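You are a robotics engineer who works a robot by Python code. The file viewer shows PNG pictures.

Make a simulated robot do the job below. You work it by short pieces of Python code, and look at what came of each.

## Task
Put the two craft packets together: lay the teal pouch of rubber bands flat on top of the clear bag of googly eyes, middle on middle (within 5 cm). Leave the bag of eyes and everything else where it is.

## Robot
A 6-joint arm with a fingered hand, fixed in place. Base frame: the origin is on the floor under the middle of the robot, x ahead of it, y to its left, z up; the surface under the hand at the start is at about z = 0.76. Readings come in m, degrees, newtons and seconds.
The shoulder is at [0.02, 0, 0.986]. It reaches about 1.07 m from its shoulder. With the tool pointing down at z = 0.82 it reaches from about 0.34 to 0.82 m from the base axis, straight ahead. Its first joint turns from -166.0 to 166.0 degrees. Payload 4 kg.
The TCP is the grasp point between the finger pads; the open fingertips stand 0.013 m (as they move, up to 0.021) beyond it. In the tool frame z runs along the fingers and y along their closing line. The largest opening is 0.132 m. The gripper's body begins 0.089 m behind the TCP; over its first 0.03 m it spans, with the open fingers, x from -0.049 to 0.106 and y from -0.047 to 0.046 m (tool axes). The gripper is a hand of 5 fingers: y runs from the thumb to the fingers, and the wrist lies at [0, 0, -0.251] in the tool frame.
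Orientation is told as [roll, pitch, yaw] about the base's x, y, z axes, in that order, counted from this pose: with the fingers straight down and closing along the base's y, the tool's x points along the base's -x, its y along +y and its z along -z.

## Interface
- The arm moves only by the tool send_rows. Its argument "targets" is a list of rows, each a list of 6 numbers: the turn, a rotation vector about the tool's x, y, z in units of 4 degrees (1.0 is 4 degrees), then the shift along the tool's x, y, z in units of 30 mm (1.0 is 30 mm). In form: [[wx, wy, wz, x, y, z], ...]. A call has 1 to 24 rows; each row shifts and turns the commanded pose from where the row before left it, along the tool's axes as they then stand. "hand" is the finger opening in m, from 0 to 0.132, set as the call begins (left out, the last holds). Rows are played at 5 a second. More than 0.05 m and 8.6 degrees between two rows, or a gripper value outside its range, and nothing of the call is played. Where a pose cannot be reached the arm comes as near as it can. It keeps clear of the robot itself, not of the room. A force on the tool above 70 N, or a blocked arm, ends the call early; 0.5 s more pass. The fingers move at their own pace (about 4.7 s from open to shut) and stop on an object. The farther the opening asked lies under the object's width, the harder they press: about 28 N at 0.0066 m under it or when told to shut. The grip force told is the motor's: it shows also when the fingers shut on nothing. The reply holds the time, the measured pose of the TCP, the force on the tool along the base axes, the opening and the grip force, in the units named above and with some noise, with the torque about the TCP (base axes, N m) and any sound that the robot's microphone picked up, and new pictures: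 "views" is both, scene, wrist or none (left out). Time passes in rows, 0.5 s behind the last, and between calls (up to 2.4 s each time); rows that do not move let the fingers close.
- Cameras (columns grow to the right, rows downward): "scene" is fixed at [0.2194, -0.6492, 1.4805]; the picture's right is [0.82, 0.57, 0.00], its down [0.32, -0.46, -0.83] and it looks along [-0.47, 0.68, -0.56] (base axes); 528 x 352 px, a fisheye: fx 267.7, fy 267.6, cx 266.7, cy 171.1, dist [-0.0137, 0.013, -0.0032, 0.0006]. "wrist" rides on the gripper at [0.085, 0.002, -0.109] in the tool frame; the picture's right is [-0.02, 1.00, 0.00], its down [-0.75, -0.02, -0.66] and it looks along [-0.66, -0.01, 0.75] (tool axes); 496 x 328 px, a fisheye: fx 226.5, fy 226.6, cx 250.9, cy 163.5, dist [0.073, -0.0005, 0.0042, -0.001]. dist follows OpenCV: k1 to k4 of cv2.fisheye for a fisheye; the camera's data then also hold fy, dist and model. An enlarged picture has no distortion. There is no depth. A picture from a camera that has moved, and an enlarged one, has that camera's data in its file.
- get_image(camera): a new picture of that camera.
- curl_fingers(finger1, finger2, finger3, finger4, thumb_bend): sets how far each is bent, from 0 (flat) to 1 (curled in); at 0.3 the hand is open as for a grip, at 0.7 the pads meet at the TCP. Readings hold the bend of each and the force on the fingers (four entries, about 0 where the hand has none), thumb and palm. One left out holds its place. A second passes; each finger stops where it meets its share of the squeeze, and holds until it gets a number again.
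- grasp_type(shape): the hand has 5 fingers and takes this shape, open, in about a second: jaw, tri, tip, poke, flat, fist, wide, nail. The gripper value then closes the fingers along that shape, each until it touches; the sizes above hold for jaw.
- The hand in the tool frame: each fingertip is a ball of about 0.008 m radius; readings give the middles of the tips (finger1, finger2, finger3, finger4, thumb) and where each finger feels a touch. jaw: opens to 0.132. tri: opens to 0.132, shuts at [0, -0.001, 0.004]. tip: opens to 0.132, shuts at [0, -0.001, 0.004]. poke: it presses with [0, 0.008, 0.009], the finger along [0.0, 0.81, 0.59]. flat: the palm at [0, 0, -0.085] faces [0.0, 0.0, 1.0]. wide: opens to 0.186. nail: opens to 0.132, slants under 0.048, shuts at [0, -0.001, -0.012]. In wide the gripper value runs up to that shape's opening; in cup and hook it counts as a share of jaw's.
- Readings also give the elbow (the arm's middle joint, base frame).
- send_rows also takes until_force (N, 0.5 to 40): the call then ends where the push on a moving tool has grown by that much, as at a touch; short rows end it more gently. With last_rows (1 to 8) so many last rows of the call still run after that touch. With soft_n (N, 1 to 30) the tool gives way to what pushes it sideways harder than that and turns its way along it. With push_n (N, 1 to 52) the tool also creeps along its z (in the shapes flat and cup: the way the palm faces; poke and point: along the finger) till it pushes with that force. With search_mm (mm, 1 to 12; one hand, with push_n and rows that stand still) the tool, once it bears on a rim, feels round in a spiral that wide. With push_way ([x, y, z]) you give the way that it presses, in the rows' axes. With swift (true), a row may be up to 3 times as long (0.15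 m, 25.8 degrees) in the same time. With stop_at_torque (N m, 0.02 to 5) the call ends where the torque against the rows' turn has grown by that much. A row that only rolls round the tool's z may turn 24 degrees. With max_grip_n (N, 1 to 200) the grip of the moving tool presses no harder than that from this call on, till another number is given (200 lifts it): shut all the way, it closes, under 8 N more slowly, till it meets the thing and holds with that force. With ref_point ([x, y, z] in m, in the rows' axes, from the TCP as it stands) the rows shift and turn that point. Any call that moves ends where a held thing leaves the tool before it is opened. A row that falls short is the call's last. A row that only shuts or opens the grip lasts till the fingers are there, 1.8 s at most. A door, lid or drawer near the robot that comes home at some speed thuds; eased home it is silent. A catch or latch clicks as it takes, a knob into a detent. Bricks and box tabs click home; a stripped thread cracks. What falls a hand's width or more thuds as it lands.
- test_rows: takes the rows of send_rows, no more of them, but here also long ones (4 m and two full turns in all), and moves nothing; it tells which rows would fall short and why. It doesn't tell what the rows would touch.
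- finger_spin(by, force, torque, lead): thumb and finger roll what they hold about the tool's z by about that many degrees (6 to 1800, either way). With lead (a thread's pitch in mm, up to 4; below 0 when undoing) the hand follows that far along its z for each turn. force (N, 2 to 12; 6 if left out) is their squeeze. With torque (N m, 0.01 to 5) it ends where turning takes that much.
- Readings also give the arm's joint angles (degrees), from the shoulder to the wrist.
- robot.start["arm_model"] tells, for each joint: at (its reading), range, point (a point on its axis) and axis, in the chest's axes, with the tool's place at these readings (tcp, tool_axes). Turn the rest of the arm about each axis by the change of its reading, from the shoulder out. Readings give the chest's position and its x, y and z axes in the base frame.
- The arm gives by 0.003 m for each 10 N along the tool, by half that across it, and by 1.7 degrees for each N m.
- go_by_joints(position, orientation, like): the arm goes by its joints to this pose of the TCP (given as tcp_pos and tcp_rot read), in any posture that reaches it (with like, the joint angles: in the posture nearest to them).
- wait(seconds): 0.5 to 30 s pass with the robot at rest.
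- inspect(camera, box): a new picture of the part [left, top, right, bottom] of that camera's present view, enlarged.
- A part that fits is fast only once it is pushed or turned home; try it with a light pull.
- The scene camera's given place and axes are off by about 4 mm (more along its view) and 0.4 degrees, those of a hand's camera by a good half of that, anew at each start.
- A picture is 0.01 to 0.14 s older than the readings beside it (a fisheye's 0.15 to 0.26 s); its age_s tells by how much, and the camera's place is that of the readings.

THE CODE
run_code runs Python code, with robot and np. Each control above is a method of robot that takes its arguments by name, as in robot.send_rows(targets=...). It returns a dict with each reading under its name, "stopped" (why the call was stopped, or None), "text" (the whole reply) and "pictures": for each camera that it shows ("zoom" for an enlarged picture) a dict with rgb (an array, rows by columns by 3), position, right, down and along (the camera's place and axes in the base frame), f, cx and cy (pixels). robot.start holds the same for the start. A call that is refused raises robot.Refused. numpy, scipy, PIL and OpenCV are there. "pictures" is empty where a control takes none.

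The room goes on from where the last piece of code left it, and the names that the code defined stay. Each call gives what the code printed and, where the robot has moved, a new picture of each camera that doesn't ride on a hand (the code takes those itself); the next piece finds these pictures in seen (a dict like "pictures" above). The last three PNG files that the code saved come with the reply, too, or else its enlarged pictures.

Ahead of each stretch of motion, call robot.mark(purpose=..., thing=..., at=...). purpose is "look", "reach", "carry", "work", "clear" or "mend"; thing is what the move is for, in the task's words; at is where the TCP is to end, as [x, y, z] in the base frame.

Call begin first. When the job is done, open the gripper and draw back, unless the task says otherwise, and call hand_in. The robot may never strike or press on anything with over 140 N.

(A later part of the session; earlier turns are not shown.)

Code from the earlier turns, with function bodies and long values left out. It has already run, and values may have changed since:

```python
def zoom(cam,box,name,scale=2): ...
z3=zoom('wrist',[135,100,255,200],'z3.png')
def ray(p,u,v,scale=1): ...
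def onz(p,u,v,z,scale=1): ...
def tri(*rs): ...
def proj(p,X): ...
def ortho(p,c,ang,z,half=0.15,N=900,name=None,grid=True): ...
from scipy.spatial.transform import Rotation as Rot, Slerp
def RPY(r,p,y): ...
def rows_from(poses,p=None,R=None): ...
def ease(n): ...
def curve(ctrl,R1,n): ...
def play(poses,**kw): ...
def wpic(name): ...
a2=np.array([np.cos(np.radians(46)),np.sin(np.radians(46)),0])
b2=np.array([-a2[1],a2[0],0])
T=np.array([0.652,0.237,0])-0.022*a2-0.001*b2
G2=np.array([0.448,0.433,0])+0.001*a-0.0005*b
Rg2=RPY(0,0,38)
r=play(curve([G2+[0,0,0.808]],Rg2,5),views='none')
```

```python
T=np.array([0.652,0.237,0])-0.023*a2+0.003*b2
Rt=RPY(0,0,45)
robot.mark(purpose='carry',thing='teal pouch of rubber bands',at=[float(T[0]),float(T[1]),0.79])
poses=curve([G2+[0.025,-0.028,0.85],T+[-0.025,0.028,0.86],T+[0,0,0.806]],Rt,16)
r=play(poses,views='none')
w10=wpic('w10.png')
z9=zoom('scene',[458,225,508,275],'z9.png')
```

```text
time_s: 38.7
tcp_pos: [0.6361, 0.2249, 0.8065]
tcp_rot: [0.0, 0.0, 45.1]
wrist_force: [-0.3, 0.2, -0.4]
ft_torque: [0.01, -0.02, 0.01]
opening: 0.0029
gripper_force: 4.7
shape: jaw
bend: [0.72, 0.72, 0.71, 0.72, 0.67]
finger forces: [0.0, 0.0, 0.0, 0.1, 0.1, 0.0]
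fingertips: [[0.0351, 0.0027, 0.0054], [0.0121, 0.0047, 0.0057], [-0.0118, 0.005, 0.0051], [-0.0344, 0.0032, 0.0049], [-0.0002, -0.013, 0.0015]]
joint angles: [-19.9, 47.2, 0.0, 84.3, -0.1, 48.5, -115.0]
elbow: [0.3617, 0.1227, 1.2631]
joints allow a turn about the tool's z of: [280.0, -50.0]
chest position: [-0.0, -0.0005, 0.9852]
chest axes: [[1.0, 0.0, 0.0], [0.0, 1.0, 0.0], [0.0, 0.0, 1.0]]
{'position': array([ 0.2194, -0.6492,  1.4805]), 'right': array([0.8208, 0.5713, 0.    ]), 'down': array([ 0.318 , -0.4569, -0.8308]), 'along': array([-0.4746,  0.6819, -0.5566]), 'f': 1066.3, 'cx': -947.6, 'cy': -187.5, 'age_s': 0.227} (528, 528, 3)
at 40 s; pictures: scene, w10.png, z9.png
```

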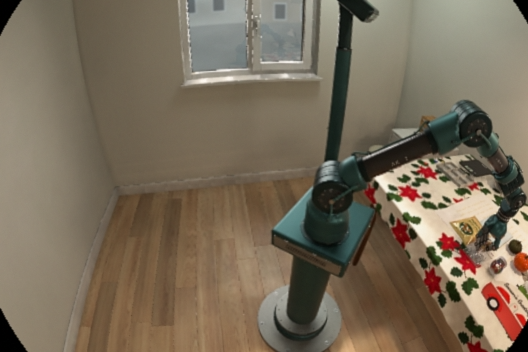

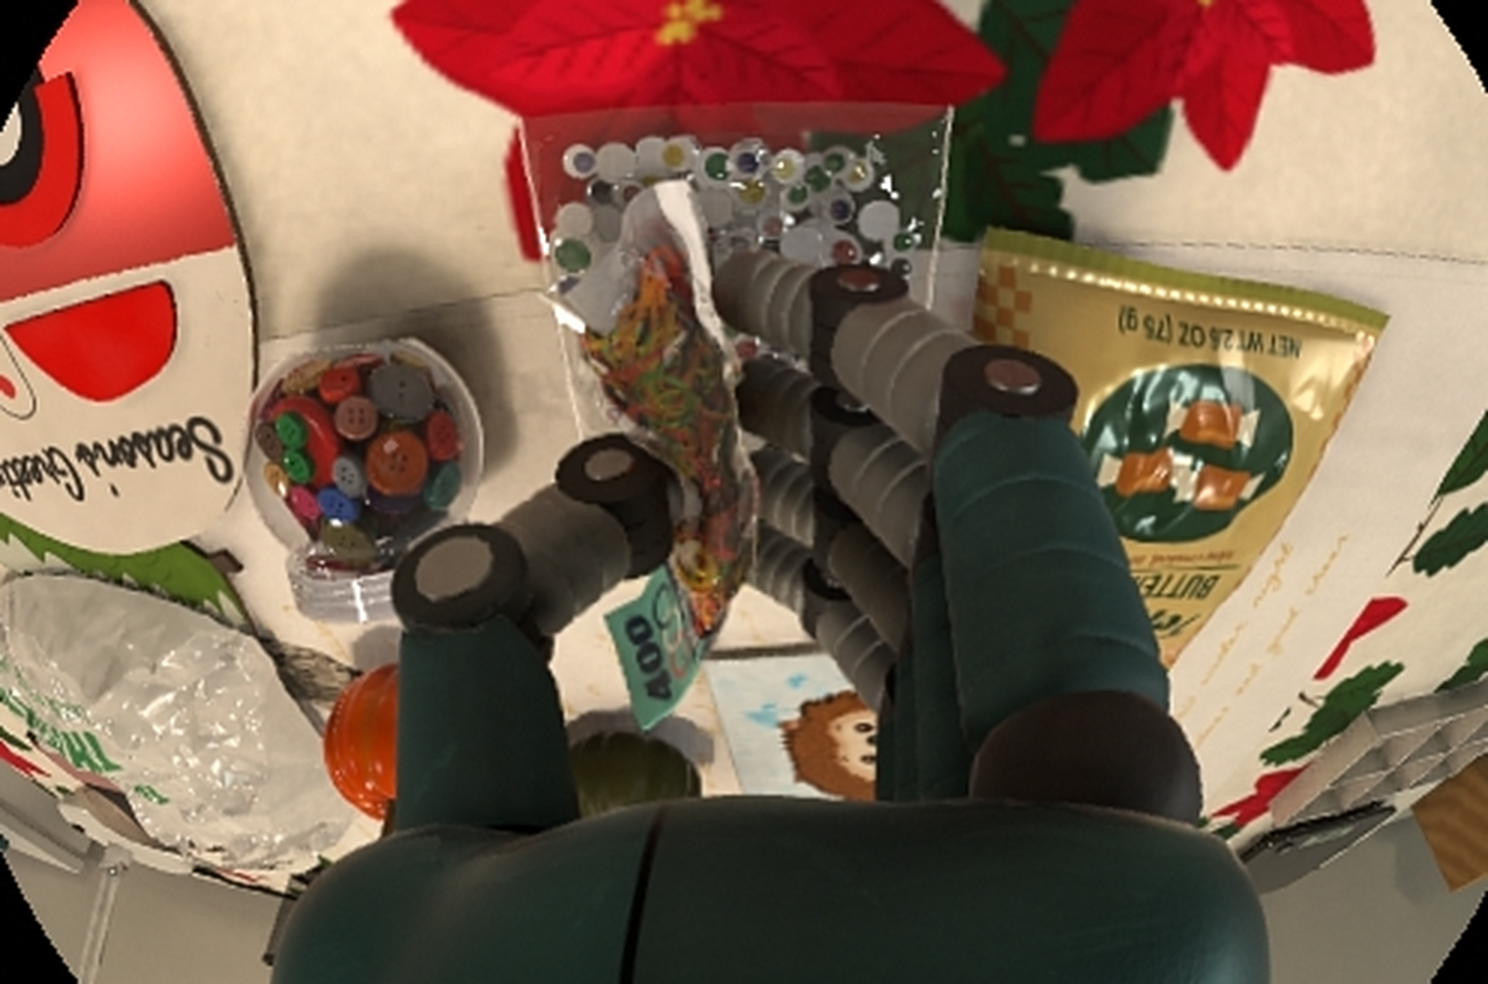

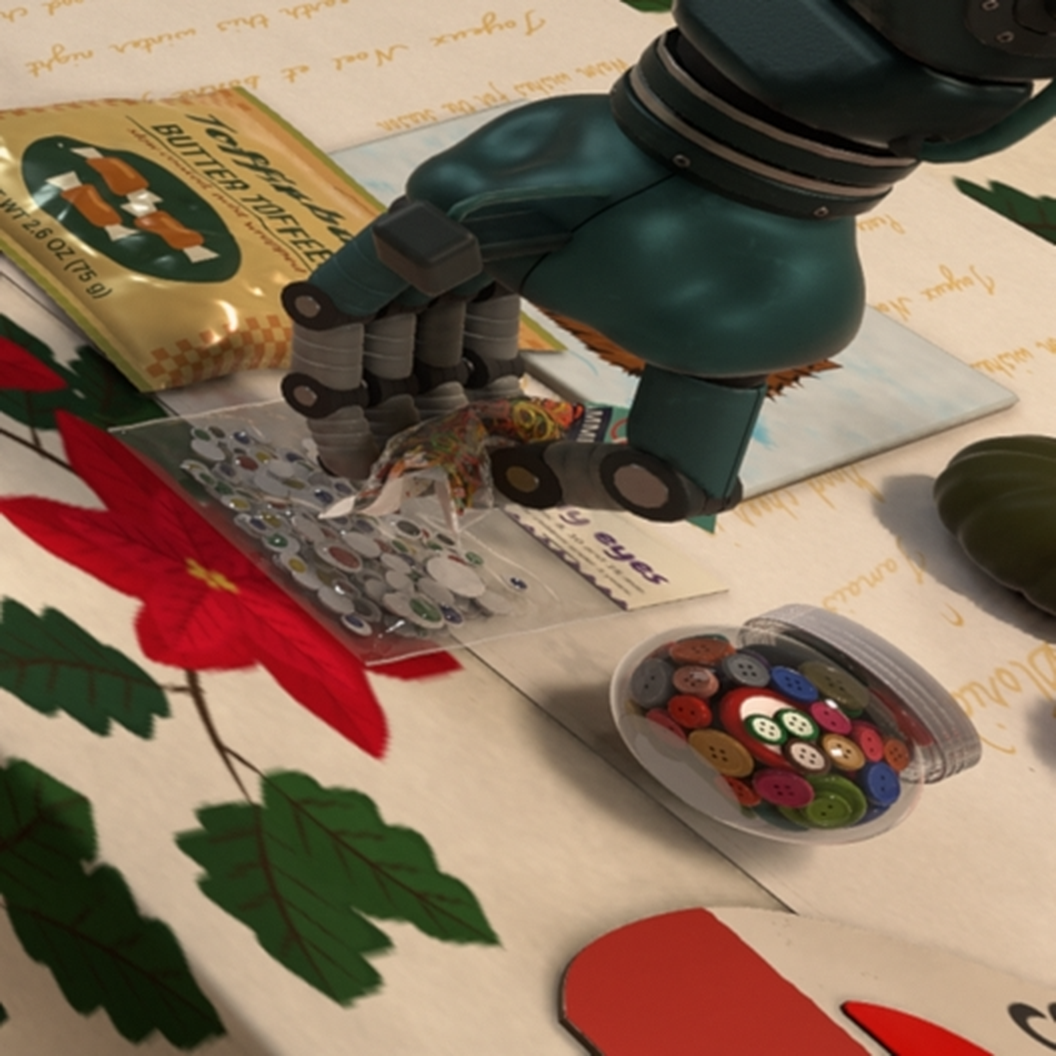

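```python
for p,q in [((748,160),(271,419)),((843,252),(406,415)),((572,254),(250,575)),((805,245),(375,437)),((752,190),(300,434))]:
    print(tri(ray(w10,*p,3),ray(z3,*q,2)))
T2=T+0.004*b2
robot.mark(purpose='carry',thing='teal pouch of rubber bands',at=[float(T2[0]),float(T2[1]),0.791])
r=play(curve([T2+[0,0,0.80],T2+[0,0,0.791]],Rt,5),until_force=2.5,views='none')
robot.mark(purpose='clear',thing='teal pouch of rubber bands',at=[float(T2[0]),float(T2[1]),0.791])
r=robot.send_rows(targets=[[0]*6]*6,hand=0.08,views='none');print(r['text'])
w11=wpic('w11.png')
z9=zoom('scene',[458,225,508,275],'z9.png')
```

```text
(array([0.6019, 0.189 , 0.7626]), [0.0003471939472146867, 0.0003471939472144308])
(array([0.602 , 0.2201, 0.7622]), [0.0006373542305438722, 0.0006373542305438464])
(array([0.6442, 0.1732, 0.7674]), [0.0003079017055149957, 0.0003079017055148406])
(array([0.6069, 0.2121, 0.7636]), [0.0005450898665846053, 0.0005450898665845324])
(array([0.6063, 0.1945, 0.7625]), [0.0003657579243419295, 0.00036575792434189185])
time_s: 41.1
tcp_pos: [0.6316, 0.2275, 0.79]
tcp_rot: [0.0, 0.0, 45.1]
wrist_force: [1.2, 0.1, 0.8]
ft_torque: [-0.02, -0.02, 0.01]
opening: 0.0018
gripper_force: 4.7
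shape: jaw
bend: [0.72, 0.71, 0.71, 0.72, 0.67]
finger forces: [0.0, 0.0, 0.0, 0.1, 0.0, 0.0]
fingertips: [[0.0349, 0.0021, 0.0049], [0.0121, 0.0047, 0.0057], [-0.0118, 0.005, 0.0051], [-0.0349, 0.0018, 0.0043], [-0.0002, -0.013, 0.0015]]
joint angles: [-20.3, 48.2, 0.0, 85.2, 0.0, 46.6, -114.6]
elbow: [0.3654, 0.1274, 1.2584]
joints allow a turn about the tool's z of: [280.0, -50.0]
chest position: [-0.0, -0.0005, 0.9852]
chest axes: [[1.0, 0.0, 0.0], [0.0, 1.0, 0.0], [0.0, 0.0, 1.0]]
time_s: 43.4
tcp_pos: [0.6316, 0.2274, 0.79]
tcp_rot: [0.0, 0.0, 45.1]
wrist_force: [-0.7, -0.1, 0.9]
mean force: [0.12, -0.02, 0.0]
ft_torque: [-0.03, 0.03, -0.02]
opening: 0.0788
gripper_force: 0.1
shape: jaw
bend: [0.46, 0.46, 0.46, 0.46, 0.47]
finger forces: [0.0, 0.0, 0.0, 0.0, 0.0, 0.1]
fingertips: [[0.0347, 0.0482, 0.0046], [0.0111, 0.0481, 0.005], [-0.0121, 0.0478, 0.0045], [-0.035, 0.0484, 0.0057], [-0.0001, -0.0507, 0.0027]]
joint angles: [-20.3, 48.2, 0.0, 85.2, 0.0, 46.6, -114.6]
elbow: [0.3654, 0.1274, 1.2584]
joints allow a turn about the tool's z of: [280.0, -50.0]
chest position: [-0.0, -0.0005, 0.9852]
chest axes: [[1.0, 0.0, 0.0], [0.0, 1.0, 0.0], [0.0, 0.0, 1.0]]
{'position': array([ 0.2194, -0.6492,  1.4805]), 'right': array([0.8208, 0.5713, 0.    ]), 'down': array([ 0.318 , -0.4569, -0.8308]), 'along': array([-0.4746,  0.6819, -0.5566]), 'f': 1066.3, 'cx': -947.6, 'cy': -187.5, 'age_s': 0.226} (528, 528, 3)
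at 44 s; pictures: scene, w11.png, z9.png
```

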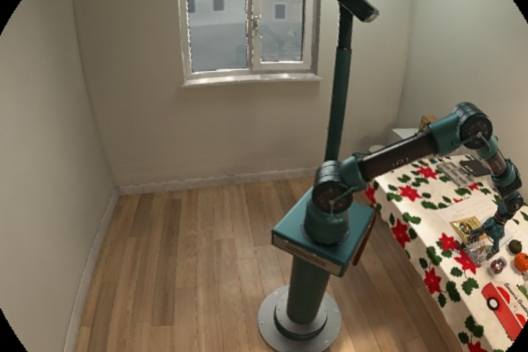

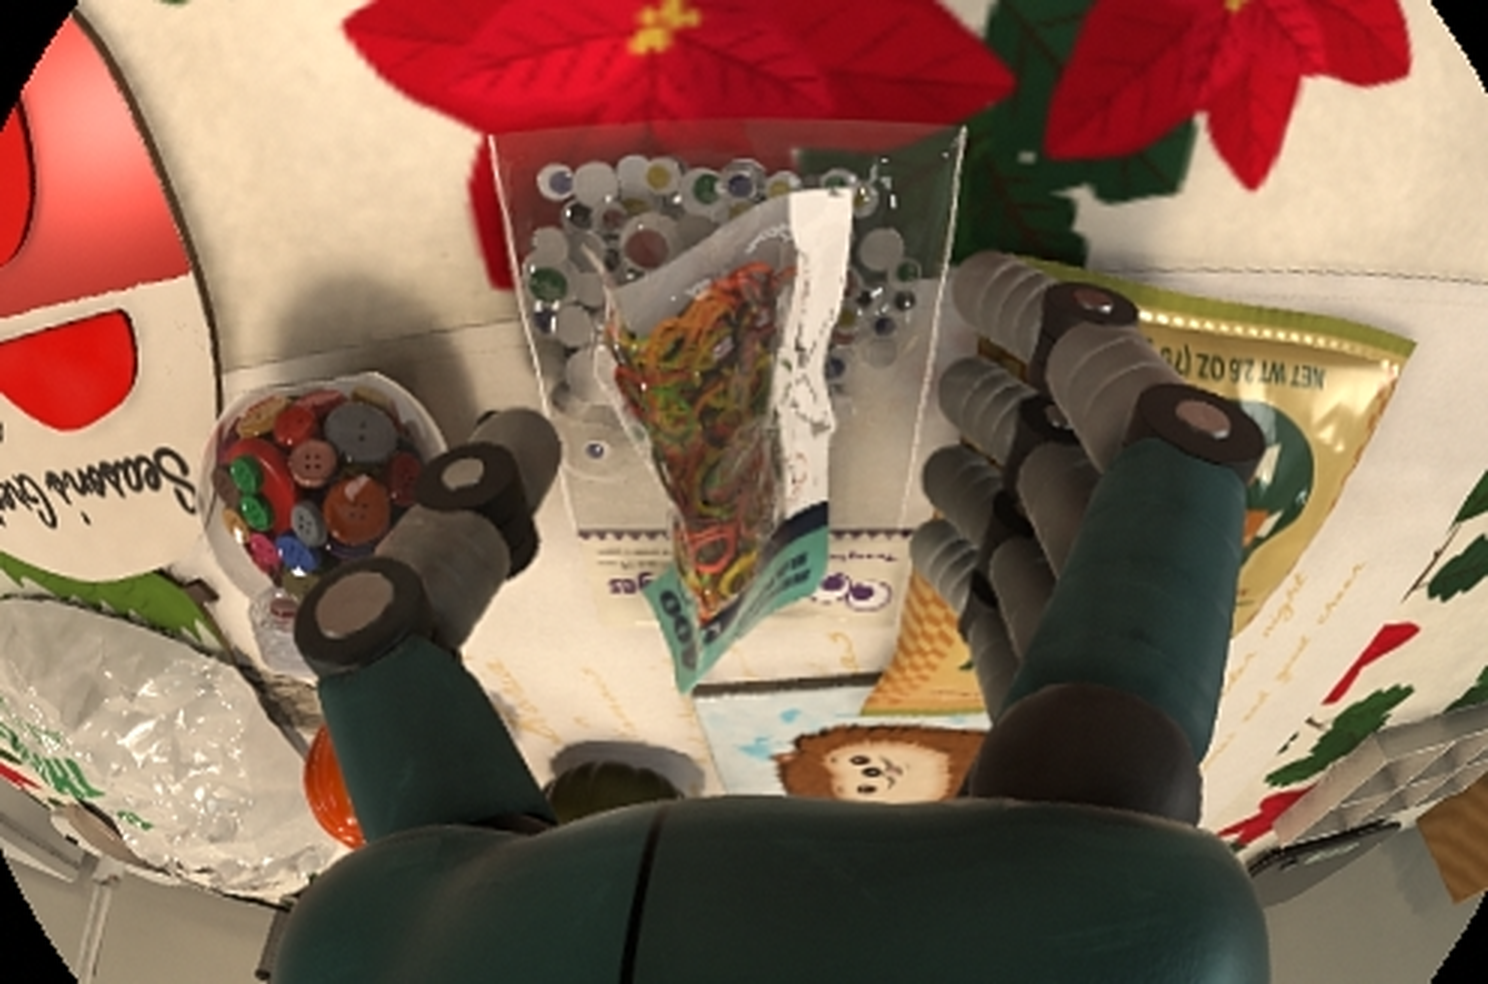

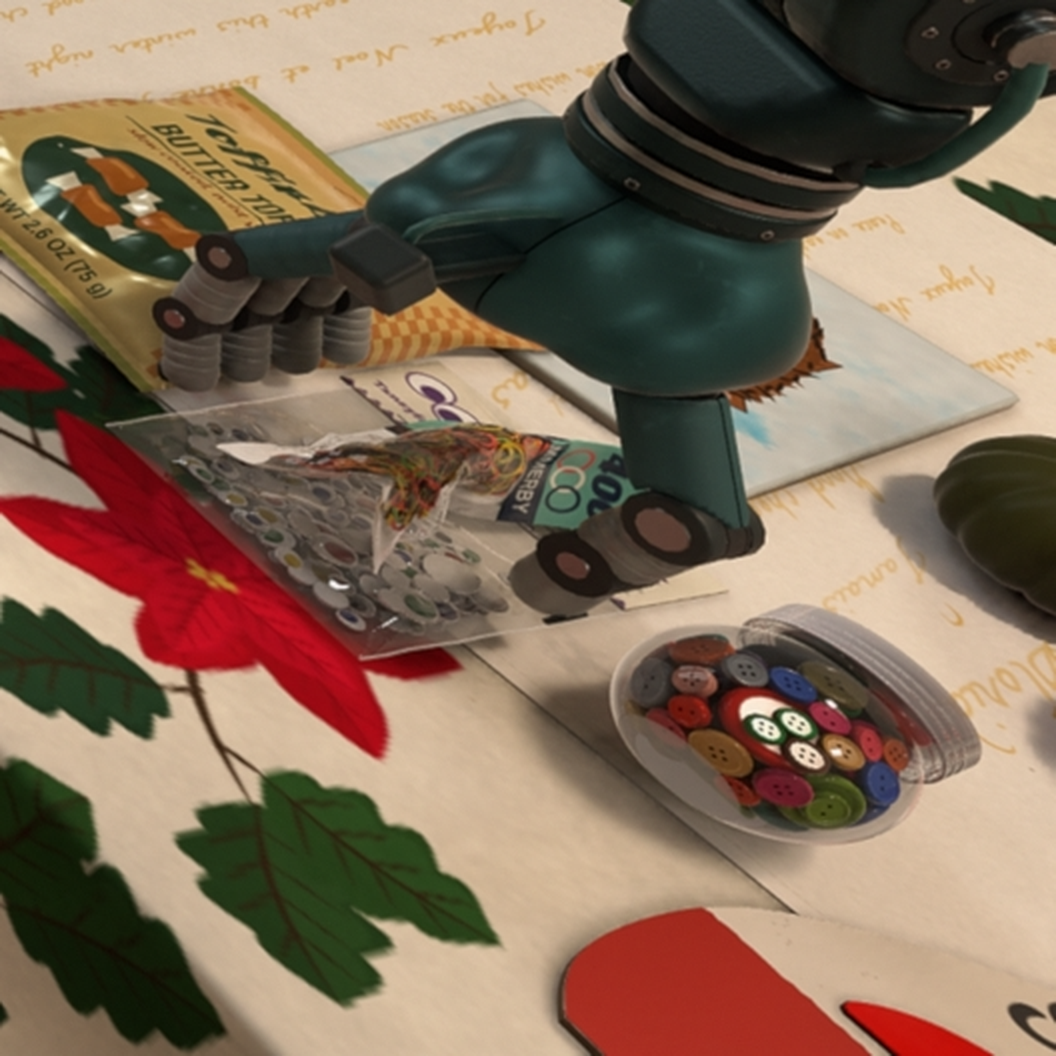

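```python
z12=zoom('wrist',[150,45,340,240],'z12.png')
z13=zoom('scene',[472,240,496,262],'z13.png')
```

```text
{'position': array([0.5698, 0.1685, 0.9007]), 'right': array([-0.6918,  0.722 ,  0.002 ]), 'down': array([0.5449, 0.5203, 0.6576]), 'along': array([ 0.4738,  0.4561, -0.7534]), 'f': 514.0, 'cx': 264.7, 'cy': 306.7, 'age_s': 0.226} (496, 496, 3)
{'position': array([ 0.2194, -0.6492,  1.4805]), 'right': array([0.8208, 0.5713, 0.    ]), 'down': array([ 0.318 , -0.4569, -0.8308]), 'along': array([-0.4746,  0.6819, -0.5566]), 'f': 1969.7, 'cx': -1936.5, 'cy': -548.8, 'age_s': 0.226} (528, 528, 3)
at 44 s; pictures: z12.png, z13.png
```

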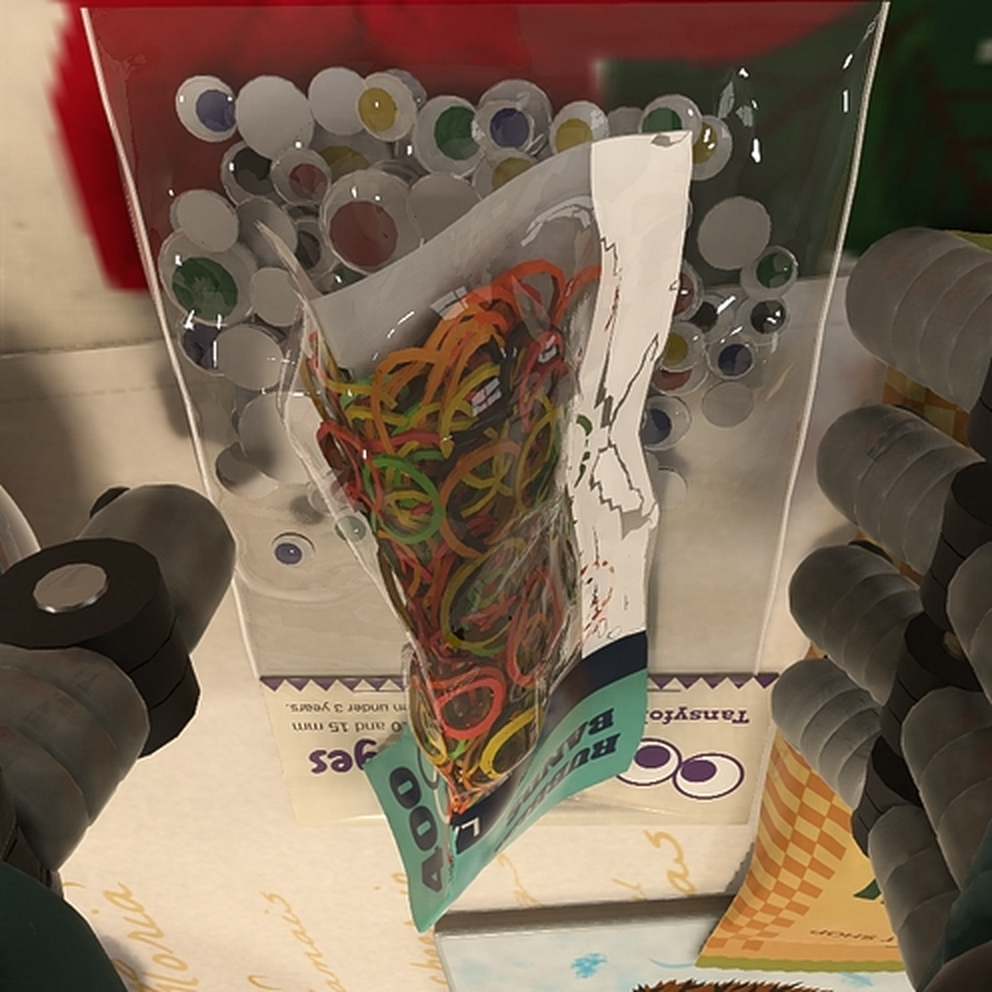

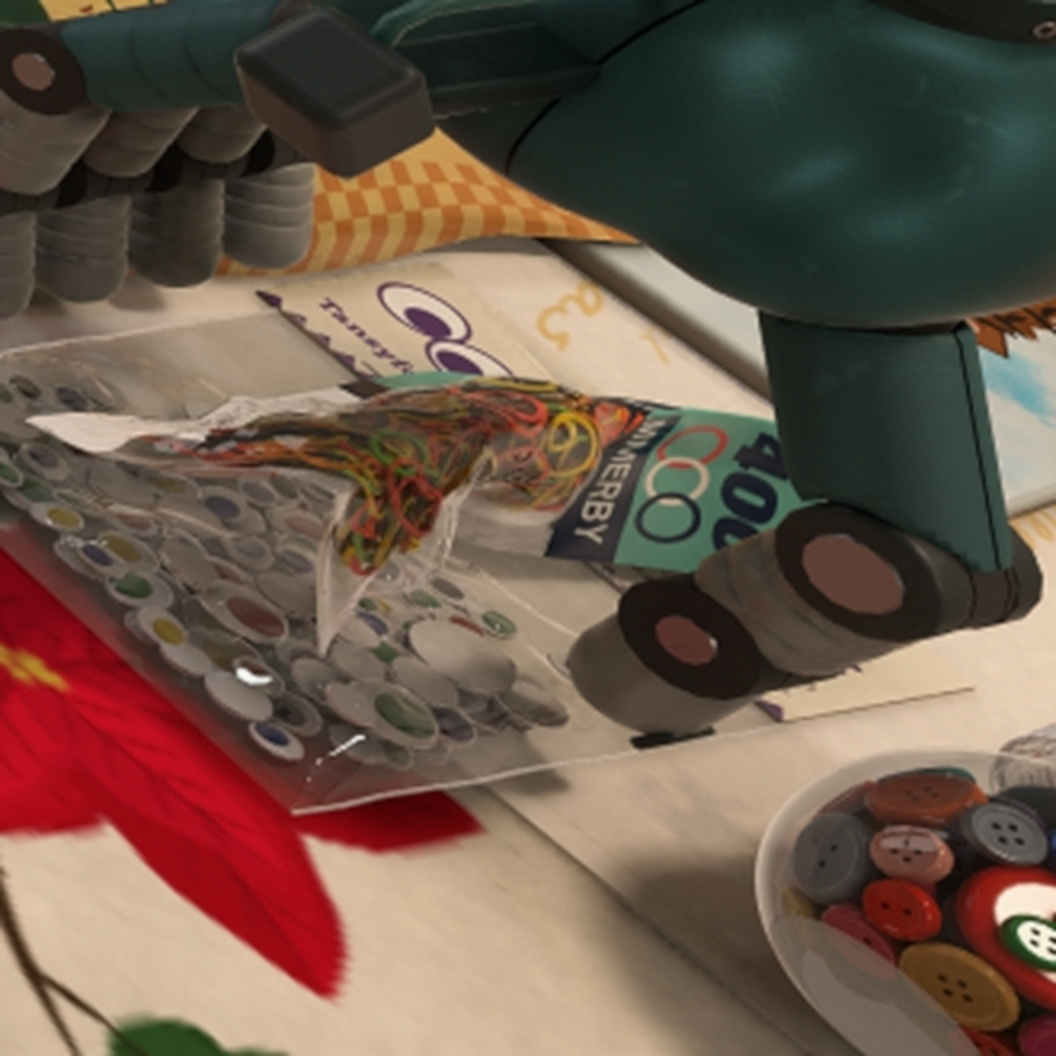

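```python
C=np.array([0.652,0.237,0])
def loc(x): d=np.array(x)-C; return np.array([d@a2,d@b2,x[2]])
pairs={'corner far':((27,420),(691,131)),'corner near':((322,658),(256,223)),'bottom ridge':((352,478),(312,300)),'green ring':((392,458),(408,495)),'pink ring':((520,418),(466,708)),'orange tip':((635,420),(457,815)),'navy far':((342,384),(646,632)),'dent top':((490,450),(385,600)),
'blue eye':((278,740),(213,110)),'bag corner':((294,811),(84,8)),'green eye':((403,712),(204,288)),'red eye':((252,617),(361,233)),'far mid':((240,397),(657,515))}
for k,(p,q) in pairs.items():
    x,e=tri(ray(z13,*p,2),ray(z12,*q,2));print(k,loc(x),round(e[0],4))
print('tcp',loc([0.6316,0.2274,0.79]))
for z in (0.785,0.79,0.795): print('head ridge',loc(onz(z12,424,931,z,2)))
print('head near corner',loc(onz(z12,364,763,0.764,2)),'far',loc(onz(z12,617,775,0.764,2)))
print('navy near',loc(onz(z13,545,556,0.766,2)))
```

```text
corner far [-0.0716  0.0259  0.7837] 0.002
corner near [-0.0599 -0.025   0.7756] 0.0022
bottom ridge [-0.0665 -0.0114  0.8156] 0.0034
green ring [-0.0394 -0.0059  0.8052] 0.002
pink ring [ 0.0009 -0.0022  0.8004] 0.0019
orange tip [ 0.0292 -0.0056  0.7965] 0.0012
navy far [0.0132 0.0252 0.7719] 0.0025
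dent top [-0.026  -0.0101  0.8091] 0.003
blue eye [-0.0692 -0.0315  0.7618] 0.0024
bag corner [-0.0811 -0.0439  0.7618] 0.0022
green eye [-0.0496 -0.0351  0.77  ] 0.0021
red eye [-0.0564 -0.0132  0.7699] 0.0018
far mid [-0.0145  0.0254  0.7756] 0.0023
tcp [-0.0211  0.008   0.79  ]
head ridge [ 0.0796 -0.0171  0.785 ]
head ridge [ 0.0716 -0.0159  0.79  ]
head ridge [ 0.0636 -0.0146  0.795 ]
head near corner [ 0.0515 -0.0278  0.764 ] far [0.0573 0.0233 0.764 ]
navy near [ 0.0217 -0.0133  0.766 ]
at 44 s; pictures: none, as the robot has not moved
```

```python
def W(al,ac,z): return C+al*a2+ac*b2+np.array([0,0,z])
Rp=RPY(0,0,46)@Rot.from_rotvec([0,6,0],degrees=True).as_matrix()
e=W(-0.012,0.003,0.802)
robot.mark(purpose='work',thing='teal pouch of rubber bands (press flat)',at=[float(x) for x in e])
r=play(curve([W(-0.021,0.007,0.845),W(-0.014,-0.012,0.84),W(-0.012,-0.015,0.822)],Rp,13),hand=0.004,max_grip_n=8,views='none')
poses=[(W(-0.012,ac,z),Rp) for ac,z in [(-0.015,0.819),(-0.014,0.816),(-0.012,0.813),(-0.009,0.810),(-0.005,0.807),(-0.001,0.804),(0.002,0.802)]]
r=play(poses,until_force=5,views='none')
z12=zoom('wrist',[150,45,340,240],'z12.png')
z13=zoom('scene',[472,240,496,262],'z13.png')
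```

```text
time_s: 46.6
tcp_pos: [0.6561, 0.2193, 0.8223]
tcp_rot: [0.0, 6.4, 45.9]
wrist_force: [0.1, 0.1, 0.4]
ft_torque: [0.03, 0.0, 0.0]
opening: 0.0105
gripper_force: 0.1
shape: jaw
bend: [0.69, 0.69, 0.69, 0.69, 0.65]
finger forces: [0.1, 0.0, 0.0, 0.0, 0.0, 0.1]
fingertips: [[0.0357, 0.0095, 0.0051], [0.0112, 0.0104, 0.0046], [-0.012, 0.0099, 0.0047], [-0.0351, 0.0096, 0.0054], [0.0, -0.0178, 0.003]]
joint angles: [-20.7, 51.2, 0.0, 73.1, 5.6, 61.3, -120.1]
elbow: [0.3749, 0.1332, 1.2407]
joints allow a turn about the tool's z of: [290.0, -50.0]
chest position: [-0.0, -0.0005, 0.9852]
chest axes: [[1.0, 0.0, 0.0], [0.0, 1.0, 0.0], [0.0, 0.0, 1.0]]
time_s: 48.5
tcp_pos: [0.6438, 0.2308, 0.8019]
tcp_rot: [-0.1, 6.4, 45.9]
wrist_force: [0.3, -0.1, 0.3]
ft_torque: [-0.01, 0.02, 0.02]
opening: 0.0045
gripper_force: 0.1
shape: jaw
bend: [0.69, 0.69, 0.69, 0.69, 0.69]
finger forces: [0.0, 0.0, 0.0, 0.1, 0.0, 0.0]
fingertips: [[0.0357, 0.0095, 0.0051], [0.0112, 0.0104, 0.0046], [-0.012, 0.0099, 0.0047], [-0.0351, 0.0096, 0.0054], [0.0005, -0.0115, 0.0034]]
joint angles: [-21.9, 51.5, 0.0, 75.9, 5.0, 58.3, -118.2]
elbow: [0.3722, 0.1412, 1.2372]
joints allow a turn about the tool's z of: [290.0, -50.0]
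chest position: [-0.0, -0.0005, 0.9852]
chest axes: [[1.0, 0.0, 0.0], [0.0, 1.0, 0.0], [0.0, 0.0, 1.0]]
{'position': array([0.5904, 0.1798, 0.9208]), 'right': array([-0.7044,  0.7098, -0.0034]), 'down': array([0.5812, 0.5795, 0.5712]), 'along': array([ 0.4074,  0.4004, -0.8207]), 'f': 514.0, 'cx': 264.7, 'cy': 306.7, 'age_s': 0.231} (496, 496, 3)
{'position': array([ 0.2194, -0.6492,  1.4805]), 'right': array([0.8208, 0.5713, 0.    ]), 'down': array([ 0.318 , -0.4569, -0.8308]), 'along': array([-0.4746,  0.6819, -0.5566]), 'f': 1969.7, 'cx': -1936.5, 'cy': -548.8, 'age_s': 0.238} (528, 528, 3)
at 49 s; pictures: scene, z12.png, z13.png
```

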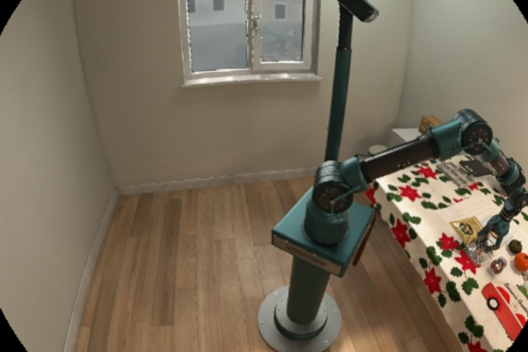

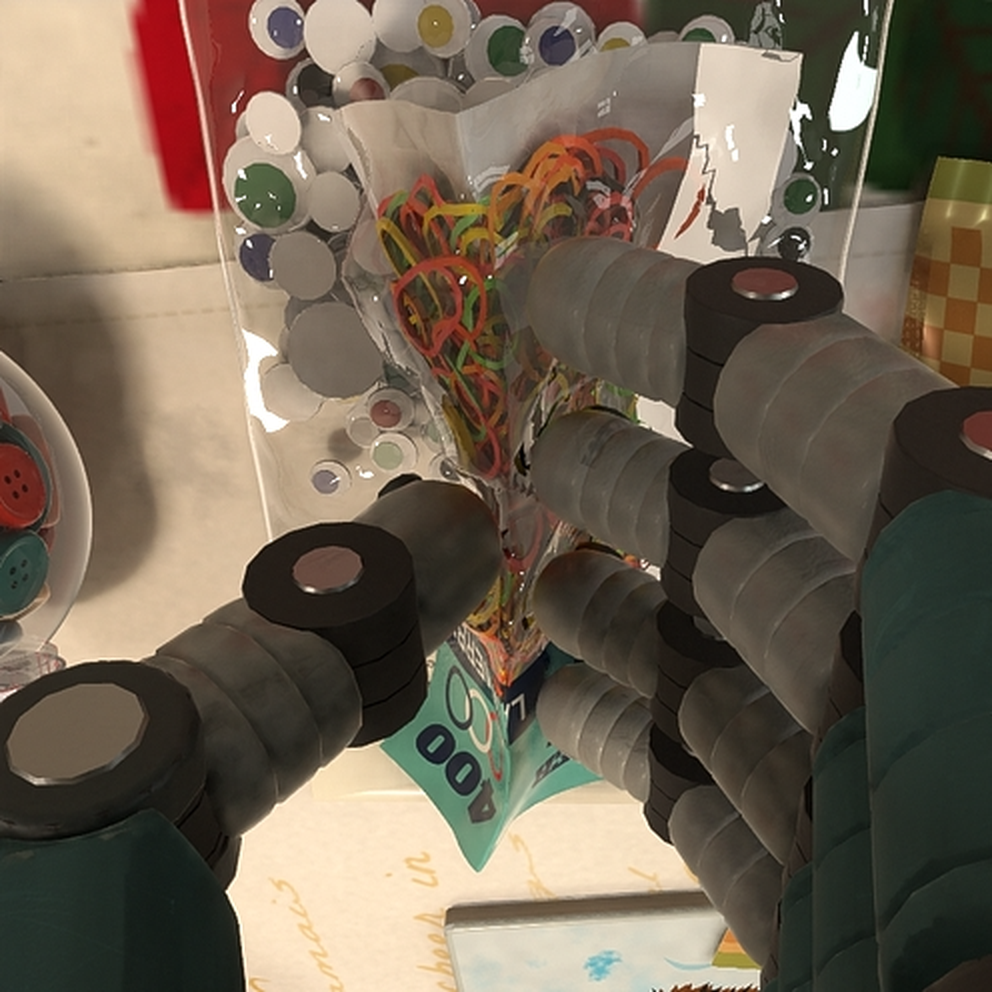

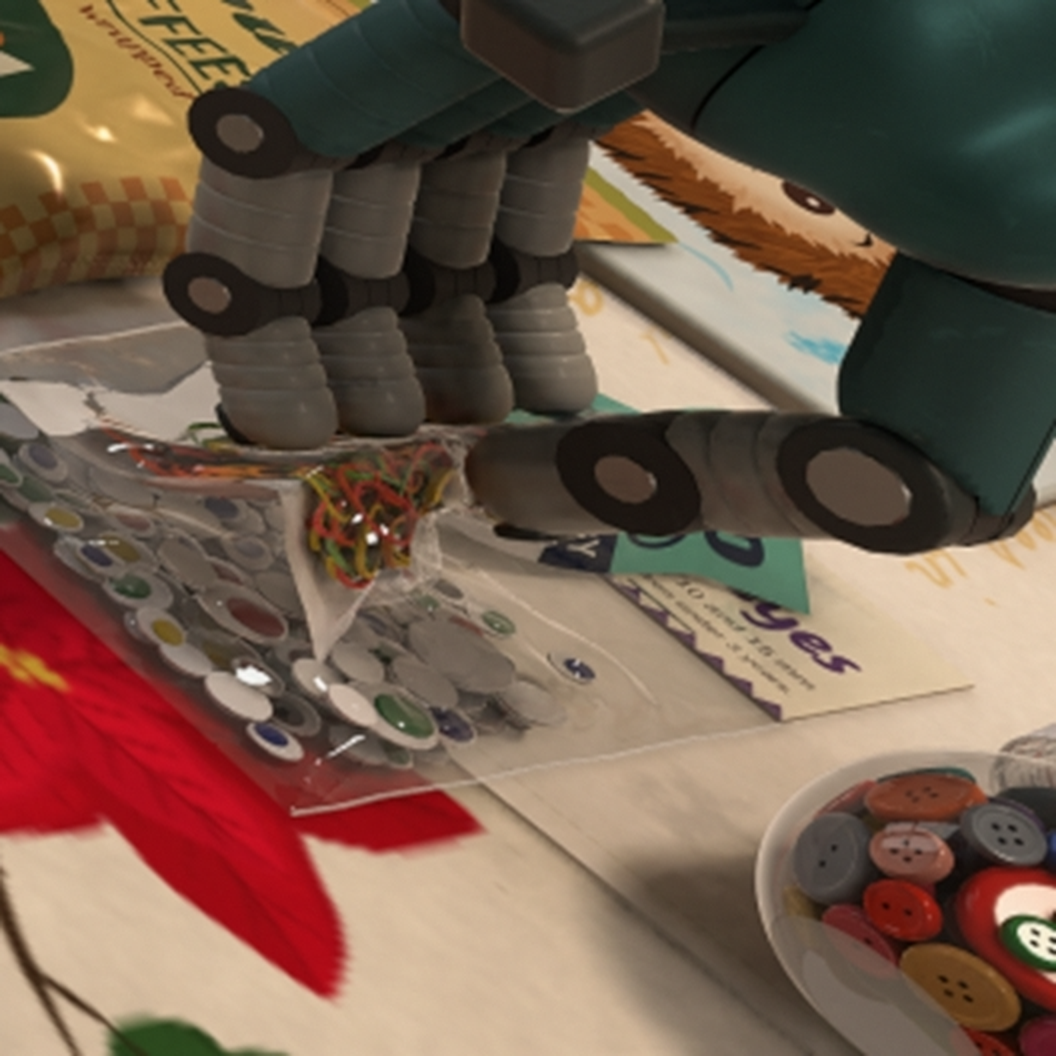

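```python
e=W(-0.012,0.015,0.790)
robot.mark(purpose='work',thing='teal pouch of rubber bands (press flat)',at=[float(x) for x in e])
poses=[(W(-0.012,ac,z),Rp) for ac,z in [(0.005,0.8005),(0.009,0.798),(0.012,0.7955),(0.0145,0.7925),(0.016,0.790)]]
r=play(poses,until_force=5,views='none')
z12=zoom('wrist',[150,35,350,240],'z12.png')
z13=zoom('scene',[469,238,493,260],'z13.png')
```

```text
time_s: 50.8
tcp_pos: [0.6324, 0.2414, 0.7903]
tcp_rot: [0.0, 6.4, 45.9]
wrist_force: [0.7, 1.0, 1.0]
ft_torque: [-0.01, -0.04, -0.02]
opening: 0.0047
gripper_force: 0.0
shape: jaw
bend: [0.69, 0.69, 0.69, 0.69, 0.68]
finger forces: [0.0, 0.0, 0.0, 0.1, 0.0, 0.0]
fingertips: [[0.0357, 0.0095, 0.0051], [0.0112, 0.0104, 0.0046], [-0.012, 0.0099, 0.0047], [-0.0351, 0.0096, 0.0054], [0.0005, -0.0115, 0.0034]]
joint angles: [-23.0, 51.8, 0.0, 77.5, 4.5, 56.4, -116.6]
elbow: [0.3728, 0.1463, 1.2373]
joints allow a turn about the tool's z of: [290.0, -50.0]
chest position: [-0.0, -0.0005, 0.9852]
chest axes: [[1.0, 0.0, 0.0], [0.0, 1.0, 0.0], [0.0, 0.0, 1.0]]
{'position': array([0.5797, 0.1903, 0.9075]), 'right': array([-0.7039,  0.7103, -0.001 ]), 'down': array([0.5828, 0.5783, 0.5709]), 'along': array([ 0.4062,  0.4012, -0.821 ]), 'f': 483.9, 'cx': 250.4, 'cy': 317.8, 'age_s': 0.226} (496, 496, 3)
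{'position': array([ 0.2194, -0.6492,  1.4805]), 'right': array([0.8208, 0.5713, 0.    ]), 'down': array([ 0.318 , -0.4569, -0.8308]), 'along': array([-0.4746,  0.6819, -0.5566]), 'f': 1969.7, 'cx': -1881.3, 'cy': -519.6, 'age_s': 0.214} (528, 528, 3)
at 52 s; pictures: scene, z12.png, z13.png
```

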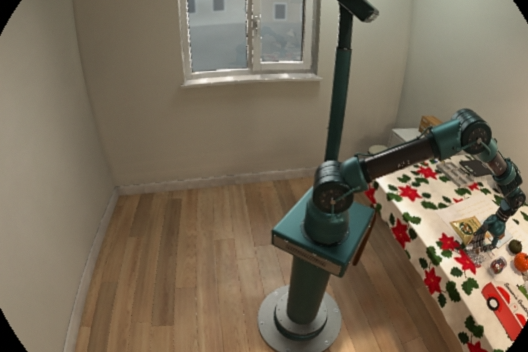

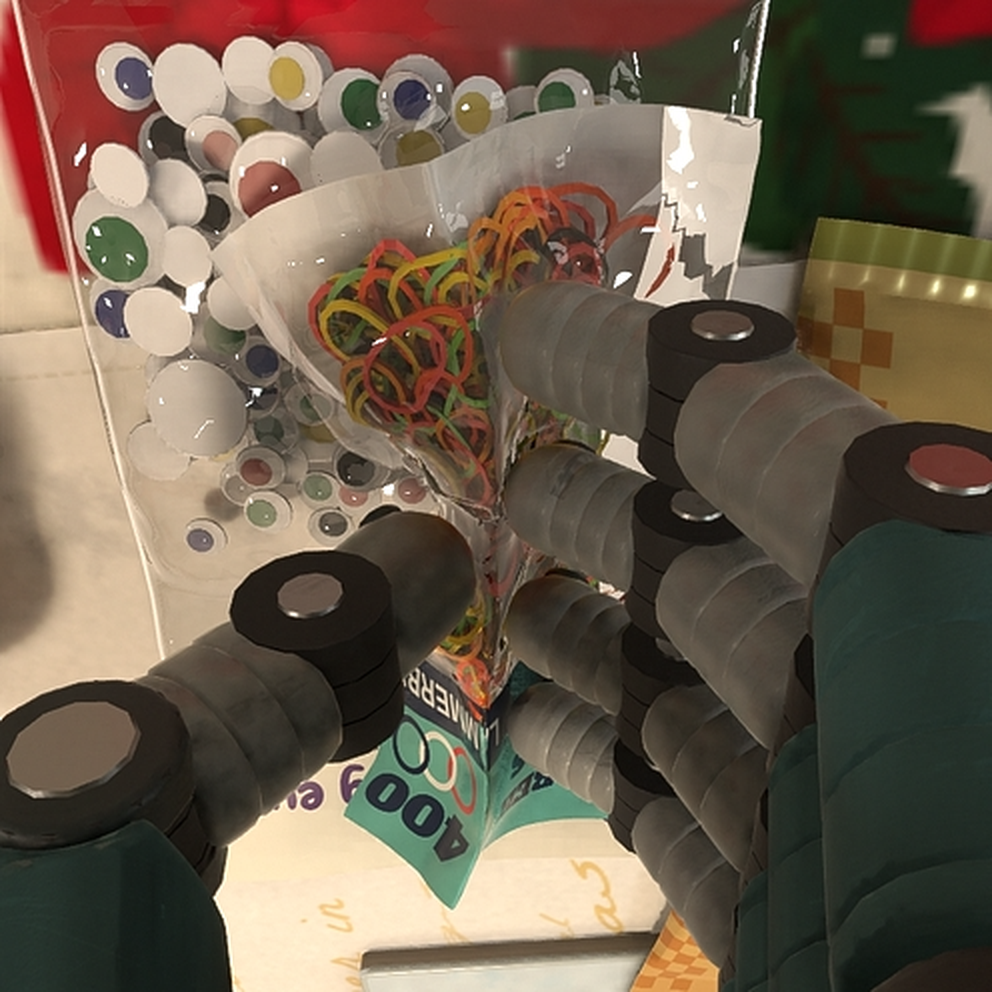

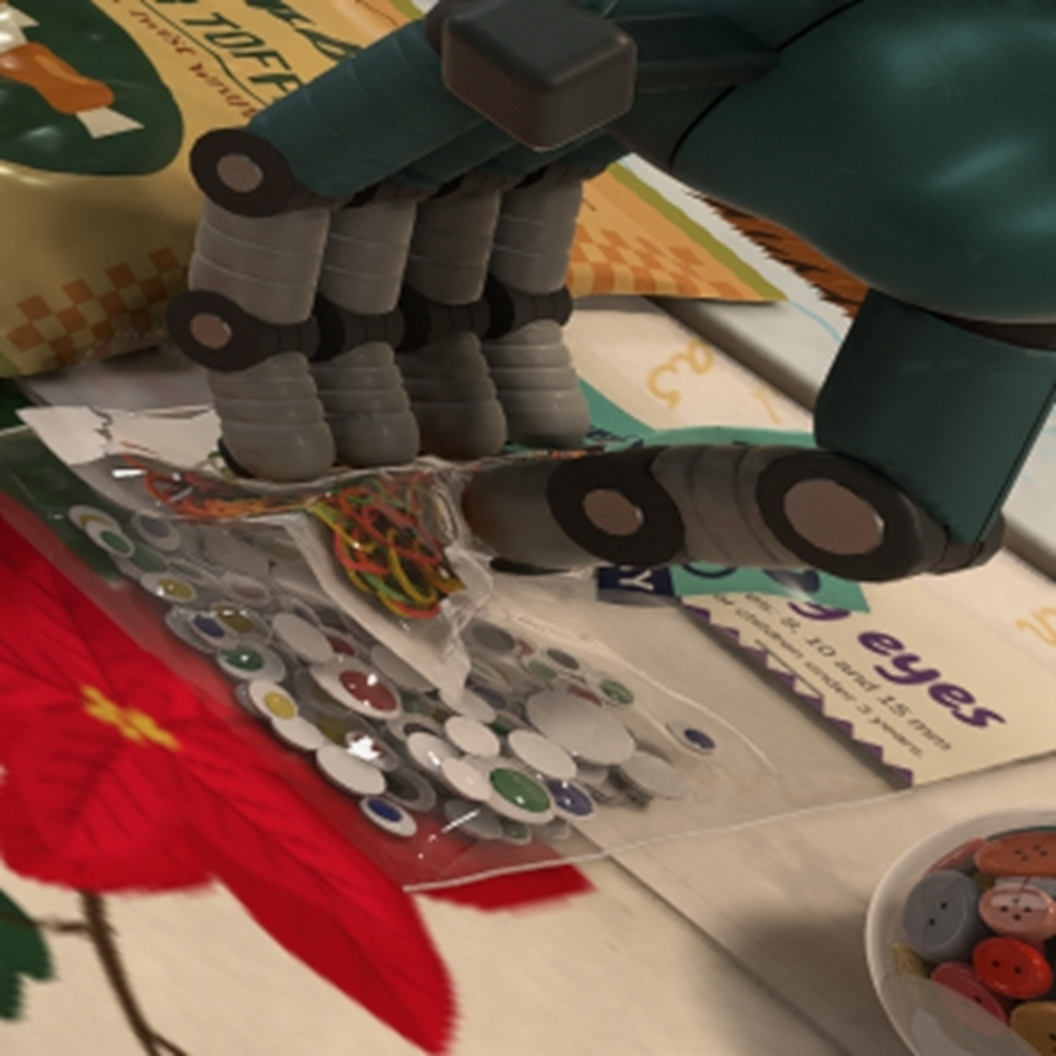

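```python
e=W(-0.012,-0.008,0.815)
robot.mark(purpose='work',thing='teal pouch of rubber bands (press flat)',at=[float(x) for x in W(-0.012,-0.005,0.785)])
r=play(curve([W(-0.012,0.014,0.812),W(-0.012,0.0,0.82),e],Rp,7),hand=0.022,views='none')
z12=zoom('wrist',[160,25,360,230],'z12.png')
z13=zoom('scene',[469,238,493,260],'z13.png')
```

```text
time_s: 53.6
tcp_pos: [0.651, 0.2226, 0.8149]
tcp_rot: [0.0, 6.3, 46.0]
wrist_force: [-0.3, -0.2, -0.5]
ft_torque: [0.0, 0.0, -0.01]
opening: 0.0225
gripper_force: 0.1
shape: jaw
bend: [0.63, 0.63, 0.63, 0.63, 0.63]
finger forces: [0.0, 0.0, 0.0, 0.0, 0.1, 0.0]
fingertips: [[0.0348, 0.018, 0.0053], [0.0121, 0.019, 0.0048], [-0.0123, 0.0186, 0.0046], [-0.0351, 0.0188, 0.0056], [-0.0001, -0.0221, 0.0033]]
joint angles: [-21.1, 51.1, 0.0, 74.4, 5.3, 60.1, -119.3]
elbow: [0.3736, 0.1398, 1.239]
joints allow a turn about the tool's z of: [290.0, -50.0]
chest position: [-0.0, -0.0005, 0.9852]
chest axes: [[1.0, 0.0, 0.0], [0.0, 1.0, 0.0], [0.0, 0.0, 1.0]]
{'position': array([0.5984, 0.1727, 0.9321]), 'right': array([-0.7042,  0.71  , -0.0021]), 'down': array([0.5817, 0.5787, 0.5716]), 'along': array([ 0.4071,  0.4013, -0.8205]), 'f': 473.3, 'cx': 222.6, 'cy': 344.3, 'age_s': 0.219} (496, 496, 3)
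{'position': array([ 0.2194, -0.6492,  1.4805]), 'right': array([0.8208, 0.5713, 0.    ]), 'down': array([ 0.318 , -0.4569, -0.8308]), 'along': array([-0.4746,  0.6819, -0.5566]), 'f': 1969.7, 'cx': -1881.3, 'cy': -519.6, 'age_s': 0.237} (528, 528, 3)
at 54 s; pictures: scene, z12.png, z13.png
```

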